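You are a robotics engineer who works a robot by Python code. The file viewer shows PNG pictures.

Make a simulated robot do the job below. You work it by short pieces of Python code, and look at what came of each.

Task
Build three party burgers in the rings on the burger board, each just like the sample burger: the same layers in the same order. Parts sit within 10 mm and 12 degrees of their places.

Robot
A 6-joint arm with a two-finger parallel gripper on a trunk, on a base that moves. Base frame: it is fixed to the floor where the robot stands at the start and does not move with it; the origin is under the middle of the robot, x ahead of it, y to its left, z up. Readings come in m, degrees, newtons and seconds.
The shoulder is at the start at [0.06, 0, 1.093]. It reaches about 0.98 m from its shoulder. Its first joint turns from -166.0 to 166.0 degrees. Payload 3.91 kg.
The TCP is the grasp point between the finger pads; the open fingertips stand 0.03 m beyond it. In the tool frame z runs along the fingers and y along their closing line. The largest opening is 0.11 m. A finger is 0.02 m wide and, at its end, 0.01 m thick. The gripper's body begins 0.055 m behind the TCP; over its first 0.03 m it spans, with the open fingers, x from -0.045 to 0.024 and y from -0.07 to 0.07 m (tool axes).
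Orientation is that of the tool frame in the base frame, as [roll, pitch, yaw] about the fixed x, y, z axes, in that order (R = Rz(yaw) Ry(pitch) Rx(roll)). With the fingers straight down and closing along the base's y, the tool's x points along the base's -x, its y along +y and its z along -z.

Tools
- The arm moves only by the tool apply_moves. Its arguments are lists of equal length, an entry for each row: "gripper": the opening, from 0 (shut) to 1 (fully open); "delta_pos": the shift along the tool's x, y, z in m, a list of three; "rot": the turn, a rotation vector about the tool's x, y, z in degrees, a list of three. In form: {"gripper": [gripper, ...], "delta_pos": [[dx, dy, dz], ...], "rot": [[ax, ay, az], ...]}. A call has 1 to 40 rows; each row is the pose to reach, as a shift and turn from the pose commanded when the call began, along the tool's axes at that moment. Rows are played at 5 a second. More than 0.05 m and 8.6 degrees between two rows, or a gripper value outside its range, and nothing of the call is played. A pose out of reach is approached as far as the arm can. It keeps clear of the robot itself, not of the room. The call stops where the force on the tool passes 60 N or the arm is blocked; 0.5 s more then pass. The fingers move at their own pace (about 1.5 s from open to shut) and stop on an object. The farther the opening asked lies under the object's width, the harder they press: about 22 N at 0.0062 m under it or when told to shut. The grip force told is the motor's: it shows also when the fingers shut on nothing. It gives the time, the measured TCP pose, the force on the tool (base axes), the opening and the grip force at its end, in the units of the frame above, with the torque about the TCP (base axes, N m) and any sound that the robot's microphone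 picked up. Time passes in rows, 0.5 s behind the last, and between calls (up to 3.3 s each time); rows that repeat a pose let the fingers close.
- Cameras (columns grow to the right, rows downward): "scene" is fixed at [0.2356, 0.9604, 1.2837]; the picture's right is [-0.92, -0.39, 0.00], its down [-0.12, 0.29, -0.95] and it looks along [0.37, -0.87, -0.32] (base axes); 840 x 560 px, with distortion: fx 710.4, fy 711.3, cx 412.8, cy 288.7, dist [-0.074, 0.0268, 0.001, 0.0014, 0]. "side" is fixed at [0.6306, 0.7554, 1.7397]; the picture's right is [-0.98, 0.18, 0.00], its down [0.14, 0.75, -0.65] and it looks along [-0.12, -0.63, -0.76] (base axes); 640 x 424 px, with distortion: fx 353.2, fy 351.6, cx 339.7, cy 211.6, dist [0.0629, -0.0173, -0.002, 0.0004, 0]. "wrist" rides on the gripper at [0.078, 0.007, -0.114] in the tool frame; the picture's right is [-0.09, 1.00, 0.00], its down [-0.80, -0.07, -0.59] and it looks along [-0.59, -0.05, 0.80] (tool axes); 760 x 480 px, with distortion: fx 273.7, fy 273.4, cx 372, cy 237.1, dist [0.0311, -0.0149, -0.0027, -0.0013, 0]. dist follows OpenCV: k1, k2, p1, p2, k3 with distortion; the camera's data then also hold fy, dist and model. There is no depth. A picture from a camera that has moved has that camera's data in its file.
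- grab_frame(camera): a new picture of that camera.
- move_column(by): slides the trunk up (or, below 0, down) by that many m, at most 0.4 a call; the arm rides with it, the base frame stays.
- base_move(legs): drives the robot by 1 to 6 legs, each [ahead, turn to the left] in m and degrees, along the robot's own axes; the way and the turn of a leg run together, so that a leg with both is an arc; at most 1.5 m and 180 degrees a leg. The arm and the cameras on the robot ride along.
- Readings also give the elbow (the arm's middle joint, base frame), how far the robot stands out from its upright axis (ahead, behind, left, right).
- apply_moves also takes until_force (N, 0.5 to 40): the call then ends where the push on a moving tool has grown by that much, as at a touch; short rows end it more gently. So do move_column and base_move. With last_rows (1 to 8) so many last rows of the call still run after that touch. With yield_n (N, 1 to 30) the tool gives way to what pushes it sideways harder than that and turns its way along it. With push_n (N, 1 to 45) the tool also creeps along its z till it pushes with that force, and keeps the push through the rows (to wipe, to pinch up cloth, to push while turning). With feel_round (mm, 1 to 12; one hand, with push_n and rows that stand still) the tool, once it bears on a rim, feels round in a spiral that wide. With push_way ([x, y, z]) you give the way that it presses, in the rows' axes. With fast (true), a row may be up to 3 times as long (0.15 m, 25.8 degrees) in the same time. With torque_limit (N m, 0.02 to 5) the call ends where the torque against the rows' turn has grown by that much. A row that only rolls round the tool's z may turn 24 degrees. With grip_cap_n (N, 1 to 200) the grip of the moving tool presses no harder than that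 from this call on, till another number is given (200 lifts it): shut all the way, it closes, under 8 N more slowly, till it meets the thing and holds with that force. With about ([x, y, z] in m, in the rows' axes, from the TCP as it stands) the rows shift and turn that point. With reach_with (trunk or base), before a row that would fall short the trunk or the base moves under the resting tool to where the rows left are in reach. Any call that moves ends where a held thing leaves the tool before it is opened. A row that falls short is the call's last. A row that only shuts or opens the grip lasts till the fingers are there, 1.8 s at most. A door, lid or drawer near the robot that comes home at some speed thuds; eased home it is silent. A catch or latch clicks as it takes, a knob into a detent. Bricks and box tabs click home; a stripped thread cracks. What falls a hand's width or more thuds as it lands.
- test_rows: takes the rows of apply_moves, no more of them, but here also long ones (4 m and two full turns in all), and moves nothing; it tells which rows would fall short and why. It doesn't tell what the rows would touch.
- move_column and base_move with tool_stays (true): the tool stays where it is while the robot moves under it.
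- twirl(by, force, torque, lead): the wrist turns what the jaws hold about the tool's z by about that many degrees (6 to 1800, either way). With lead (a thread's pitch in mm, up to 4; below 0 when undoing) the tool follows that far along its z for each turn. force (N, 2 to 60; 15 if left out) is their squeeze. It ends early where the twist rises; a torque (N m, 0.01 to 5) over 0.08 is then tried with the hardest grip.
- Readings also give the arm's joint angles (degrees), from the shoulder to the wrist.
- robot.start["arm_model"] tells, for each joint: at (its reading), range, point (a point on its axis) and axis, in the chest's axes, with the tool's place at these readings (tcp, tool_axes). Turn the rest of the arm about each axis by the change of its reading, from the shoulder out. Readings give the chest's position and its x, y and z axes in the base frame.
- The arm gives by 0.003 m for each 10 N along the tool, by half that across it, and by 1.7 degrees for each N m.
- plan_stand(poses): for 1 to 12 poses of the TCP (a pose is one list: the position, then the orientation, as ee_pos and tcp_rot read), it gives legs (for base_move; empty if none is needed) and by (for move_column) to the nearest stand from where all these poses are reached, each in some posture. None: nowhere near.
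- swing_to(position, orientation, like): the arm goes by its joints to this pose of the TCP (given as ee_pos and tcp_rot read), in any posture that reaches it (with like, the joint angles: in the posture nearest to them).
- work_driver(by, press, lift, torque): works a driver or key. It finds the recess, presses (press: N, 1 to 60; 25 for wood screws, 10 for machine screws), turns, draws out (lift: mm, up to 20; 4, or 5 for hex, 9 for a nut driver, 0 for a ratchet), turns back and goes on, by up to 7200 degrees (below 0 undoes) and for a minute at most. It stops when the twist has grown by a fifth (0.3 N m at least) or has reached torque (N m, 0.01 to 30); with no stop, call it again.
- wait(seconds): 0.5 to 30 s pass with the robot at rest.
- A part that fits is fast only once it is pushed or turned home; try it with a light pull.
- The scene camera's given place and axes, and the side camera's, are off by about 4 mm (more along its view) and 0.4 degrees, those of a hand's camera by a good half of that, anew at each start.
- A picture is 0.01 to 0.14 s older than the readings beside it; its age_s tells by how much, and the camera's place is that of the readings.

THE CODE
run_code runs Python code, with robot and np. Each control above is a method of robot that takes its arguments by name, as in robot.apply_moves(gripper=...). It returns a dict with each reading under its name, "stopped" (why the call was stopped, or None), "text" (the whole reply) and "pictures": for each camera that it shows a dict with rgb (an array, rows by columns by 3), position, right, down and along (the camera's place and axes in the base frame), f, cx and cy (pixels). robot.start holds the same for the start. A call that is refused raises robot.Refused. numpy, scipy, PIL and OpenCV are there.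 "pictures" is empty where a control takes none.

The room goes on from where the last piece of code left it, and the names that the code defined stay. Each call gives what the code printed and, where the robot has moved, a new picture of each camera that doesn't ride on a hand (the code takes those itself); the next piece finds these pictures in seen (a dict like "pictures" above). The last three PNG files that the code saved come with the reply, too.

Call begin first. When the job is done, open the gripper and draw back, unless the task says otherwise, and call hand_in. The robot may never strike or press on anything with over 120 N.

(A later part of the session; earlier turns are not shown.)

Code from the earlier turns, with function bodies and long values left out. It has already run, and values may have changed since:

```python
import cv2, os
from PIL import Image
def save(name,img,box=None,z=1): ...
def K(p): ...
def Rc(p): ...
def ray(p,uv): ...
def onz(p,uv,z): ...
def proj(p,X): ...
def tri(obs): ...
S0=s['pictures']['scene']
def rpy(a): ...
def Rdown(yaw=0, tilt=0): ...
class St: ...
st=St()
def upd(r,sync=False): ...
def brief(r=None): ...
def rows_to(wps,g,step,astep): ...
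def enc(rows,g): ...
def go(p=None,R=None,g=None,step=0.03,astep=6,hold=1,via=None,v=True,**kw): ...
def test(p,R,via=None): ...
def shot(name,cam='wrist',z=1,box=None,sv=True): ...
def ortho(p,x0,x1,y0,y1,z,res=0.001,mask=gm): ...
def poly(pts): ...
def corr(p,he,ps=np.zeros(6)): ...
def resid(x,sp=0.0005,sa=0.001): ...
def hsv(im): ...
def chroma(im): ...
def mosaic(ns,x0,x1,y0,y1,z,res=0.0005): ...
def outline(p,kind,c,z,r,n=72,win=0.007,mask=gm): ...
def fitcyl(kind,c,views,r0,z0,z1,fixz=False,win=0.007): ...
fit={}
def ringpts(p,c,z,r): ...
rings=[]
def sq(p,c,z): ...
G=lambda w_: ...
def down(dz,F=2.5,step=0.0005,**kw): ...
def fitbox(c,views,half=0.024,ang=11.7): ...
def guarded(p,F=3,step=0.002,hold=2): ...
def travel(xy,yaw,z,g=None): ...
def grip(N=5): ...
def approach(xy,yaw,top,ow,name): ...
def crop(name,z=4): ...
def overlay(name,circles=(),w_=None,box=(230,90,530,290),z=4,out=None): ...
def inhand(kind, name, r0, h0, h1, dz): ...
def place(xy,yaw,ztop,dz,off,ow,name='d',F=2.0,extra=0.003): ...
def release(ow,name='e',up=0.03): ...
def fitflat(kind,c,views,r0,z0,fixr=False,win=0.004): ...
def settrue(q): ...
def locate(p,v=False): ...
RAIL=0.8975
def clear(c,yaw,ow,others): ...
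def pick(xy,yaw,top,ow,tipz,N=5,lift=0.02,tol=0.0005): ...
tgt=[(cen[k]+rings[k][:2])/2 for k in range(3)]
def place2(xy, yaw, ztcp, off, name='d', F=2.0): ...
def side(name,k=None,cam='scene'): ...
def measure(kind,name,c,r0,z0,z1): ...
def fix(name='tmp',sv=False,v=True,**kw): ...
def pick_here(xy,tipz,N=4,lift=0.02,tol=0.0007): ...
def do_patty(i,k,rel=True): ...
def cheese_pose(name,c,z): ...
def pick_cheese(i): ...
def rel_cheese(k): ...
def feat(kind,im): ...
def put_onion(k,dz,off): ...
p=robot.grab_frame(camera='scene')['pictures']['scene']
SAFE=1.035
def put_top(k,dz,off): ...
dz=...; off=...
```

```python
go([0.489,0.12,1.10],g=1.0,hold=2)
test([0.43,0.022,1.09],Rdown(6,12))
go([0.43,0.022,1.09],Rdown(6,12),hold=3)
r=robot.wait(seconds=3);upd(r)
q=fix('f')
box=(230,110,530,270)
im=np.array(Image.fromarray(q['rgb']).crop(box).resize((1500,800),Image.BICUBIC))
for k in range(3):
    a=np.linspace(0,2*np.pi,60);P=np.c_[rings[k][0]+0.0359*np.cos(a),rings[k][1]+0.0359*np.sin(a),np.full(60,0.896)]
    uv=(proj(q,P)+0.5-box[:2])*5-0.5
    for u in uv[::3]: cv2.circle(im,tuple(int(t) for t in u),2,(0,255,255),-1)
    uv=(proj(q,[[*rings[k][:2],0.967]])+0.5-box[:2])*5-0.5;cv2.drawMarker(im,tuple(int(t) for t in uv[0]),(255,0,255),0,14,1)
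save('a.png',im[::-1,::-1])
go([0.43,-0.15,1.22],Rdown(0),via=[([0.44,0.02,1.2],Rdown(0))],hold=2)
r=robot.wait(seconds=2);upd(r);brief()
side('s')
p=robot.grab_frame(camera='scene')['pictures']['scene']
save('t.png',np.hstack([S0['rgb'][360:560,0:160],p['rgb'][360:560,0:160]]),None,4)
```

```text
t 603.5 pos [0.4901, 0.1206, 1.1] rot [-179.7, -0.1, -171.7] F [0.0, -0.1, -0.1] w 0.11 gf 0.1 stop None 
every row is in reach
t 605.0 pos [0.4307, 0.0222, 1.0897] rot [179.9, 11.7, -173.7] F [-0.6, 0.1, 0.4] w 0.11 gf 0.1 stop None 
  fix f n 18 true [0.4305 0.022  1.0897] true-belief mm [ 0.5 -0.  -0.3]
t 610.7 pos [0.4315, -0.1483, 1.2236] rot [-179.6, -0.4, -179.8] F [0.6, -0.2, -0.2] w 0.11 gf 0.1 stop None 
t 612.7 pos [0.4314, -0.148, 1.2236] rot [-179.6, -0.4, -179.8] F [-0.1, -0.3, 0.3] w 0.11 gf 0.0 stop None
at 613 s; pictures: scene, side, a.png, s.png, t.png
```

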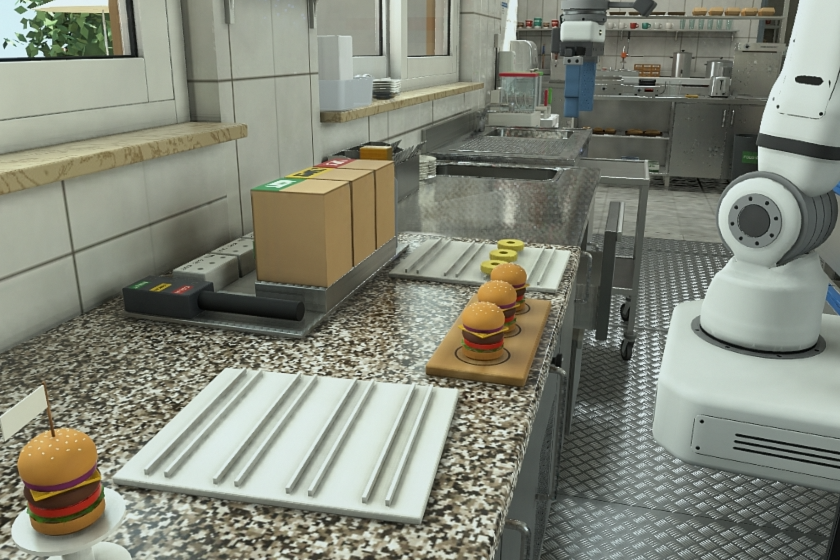

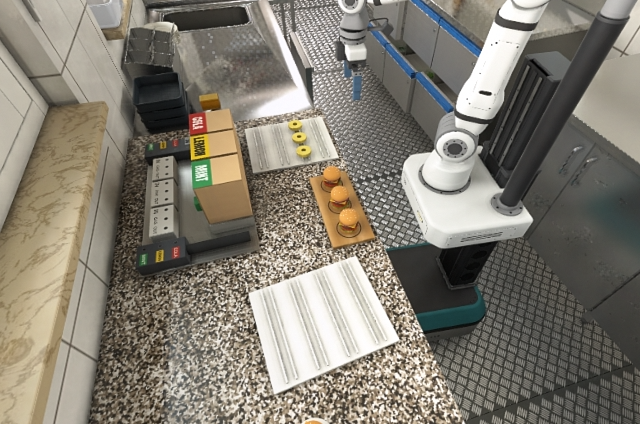

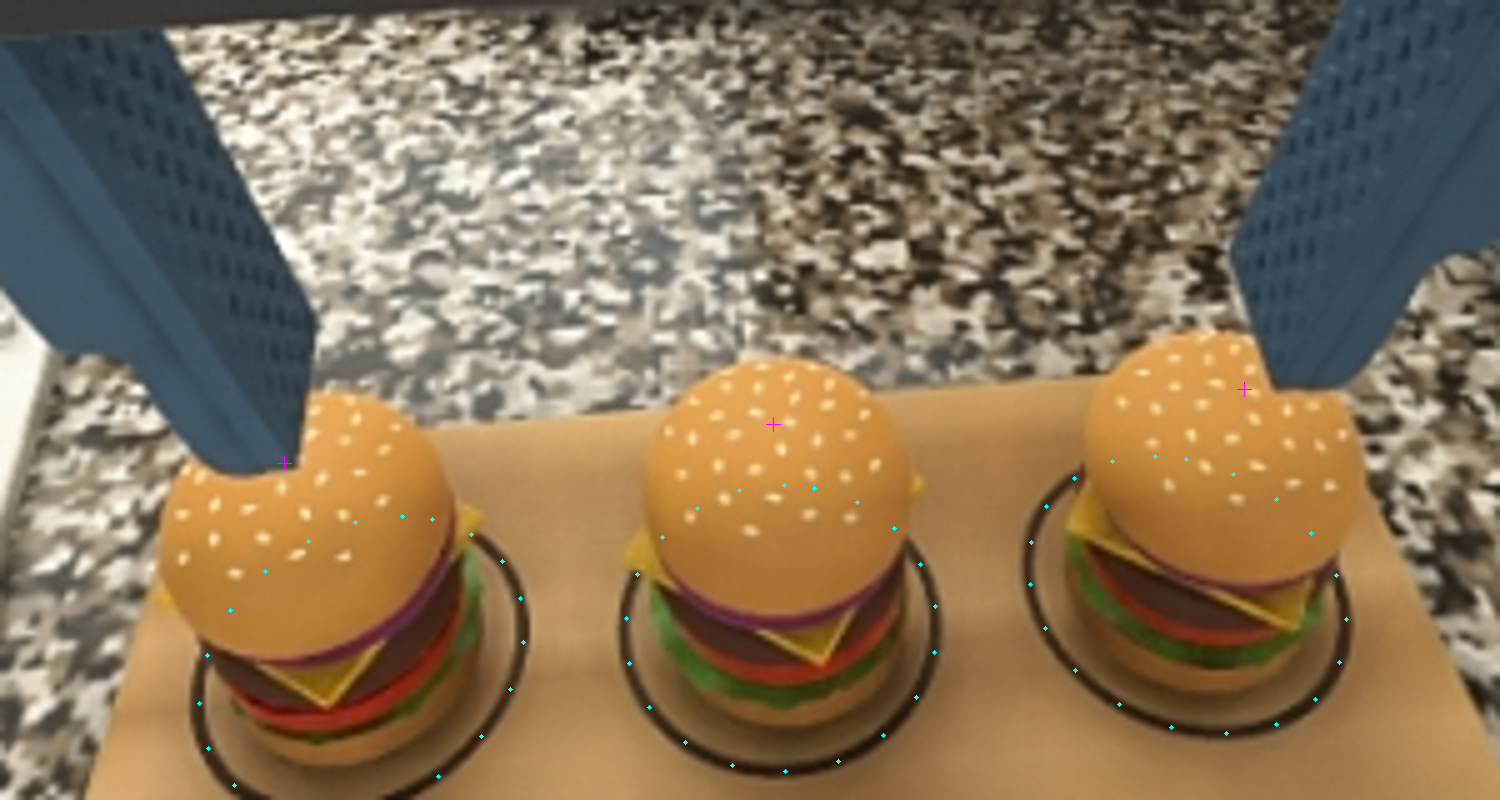

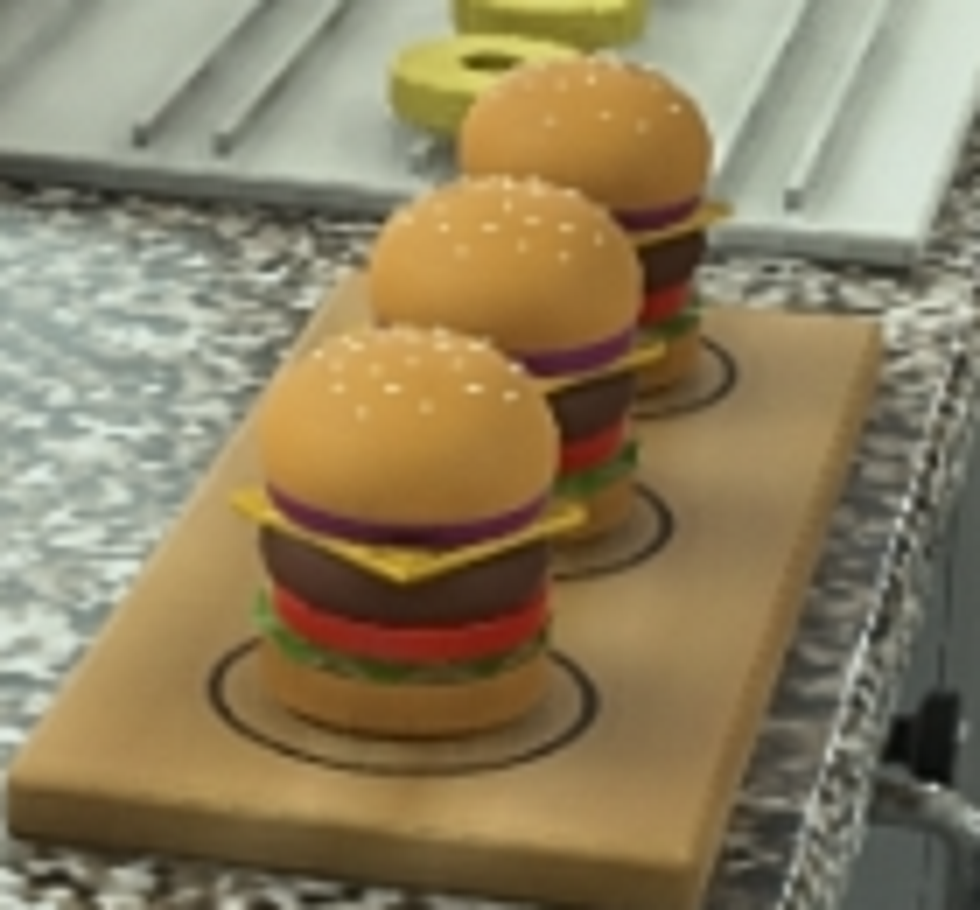

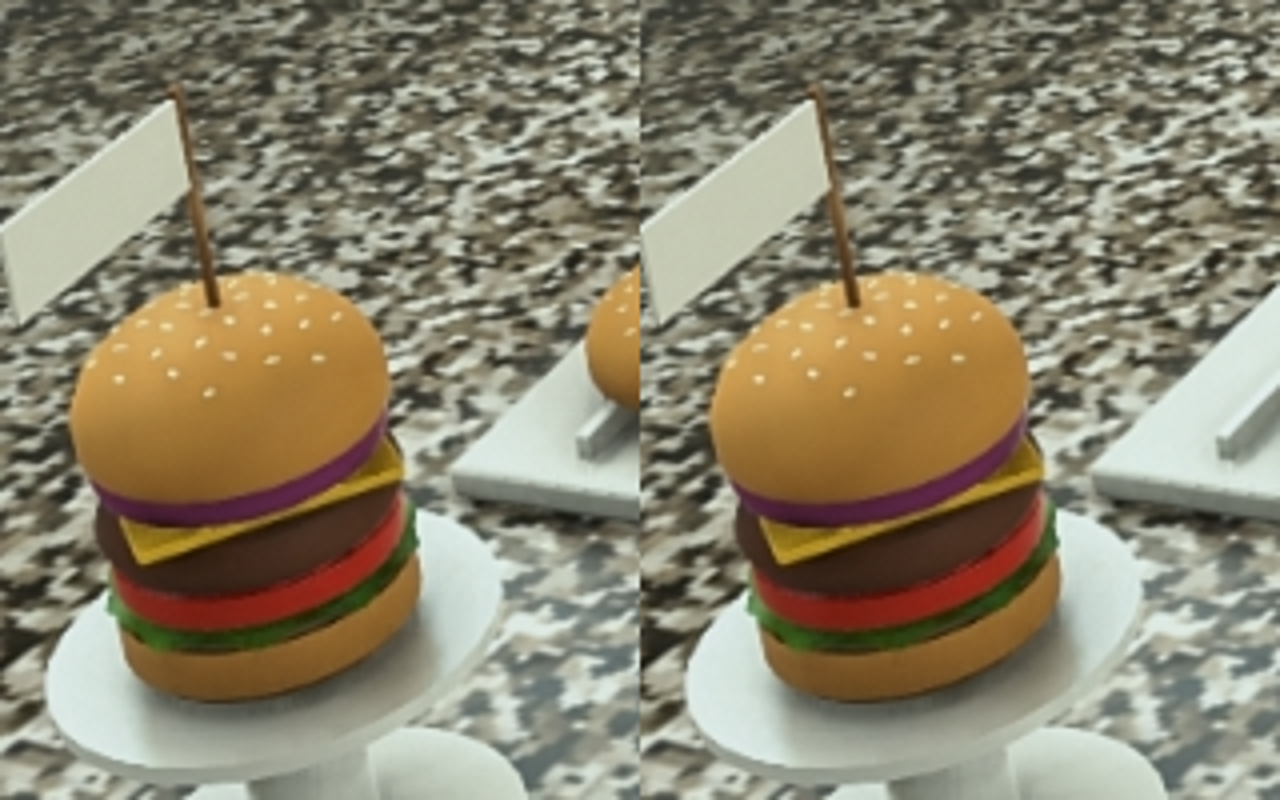

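Request:
hand_in()

```text
Handed in.
```

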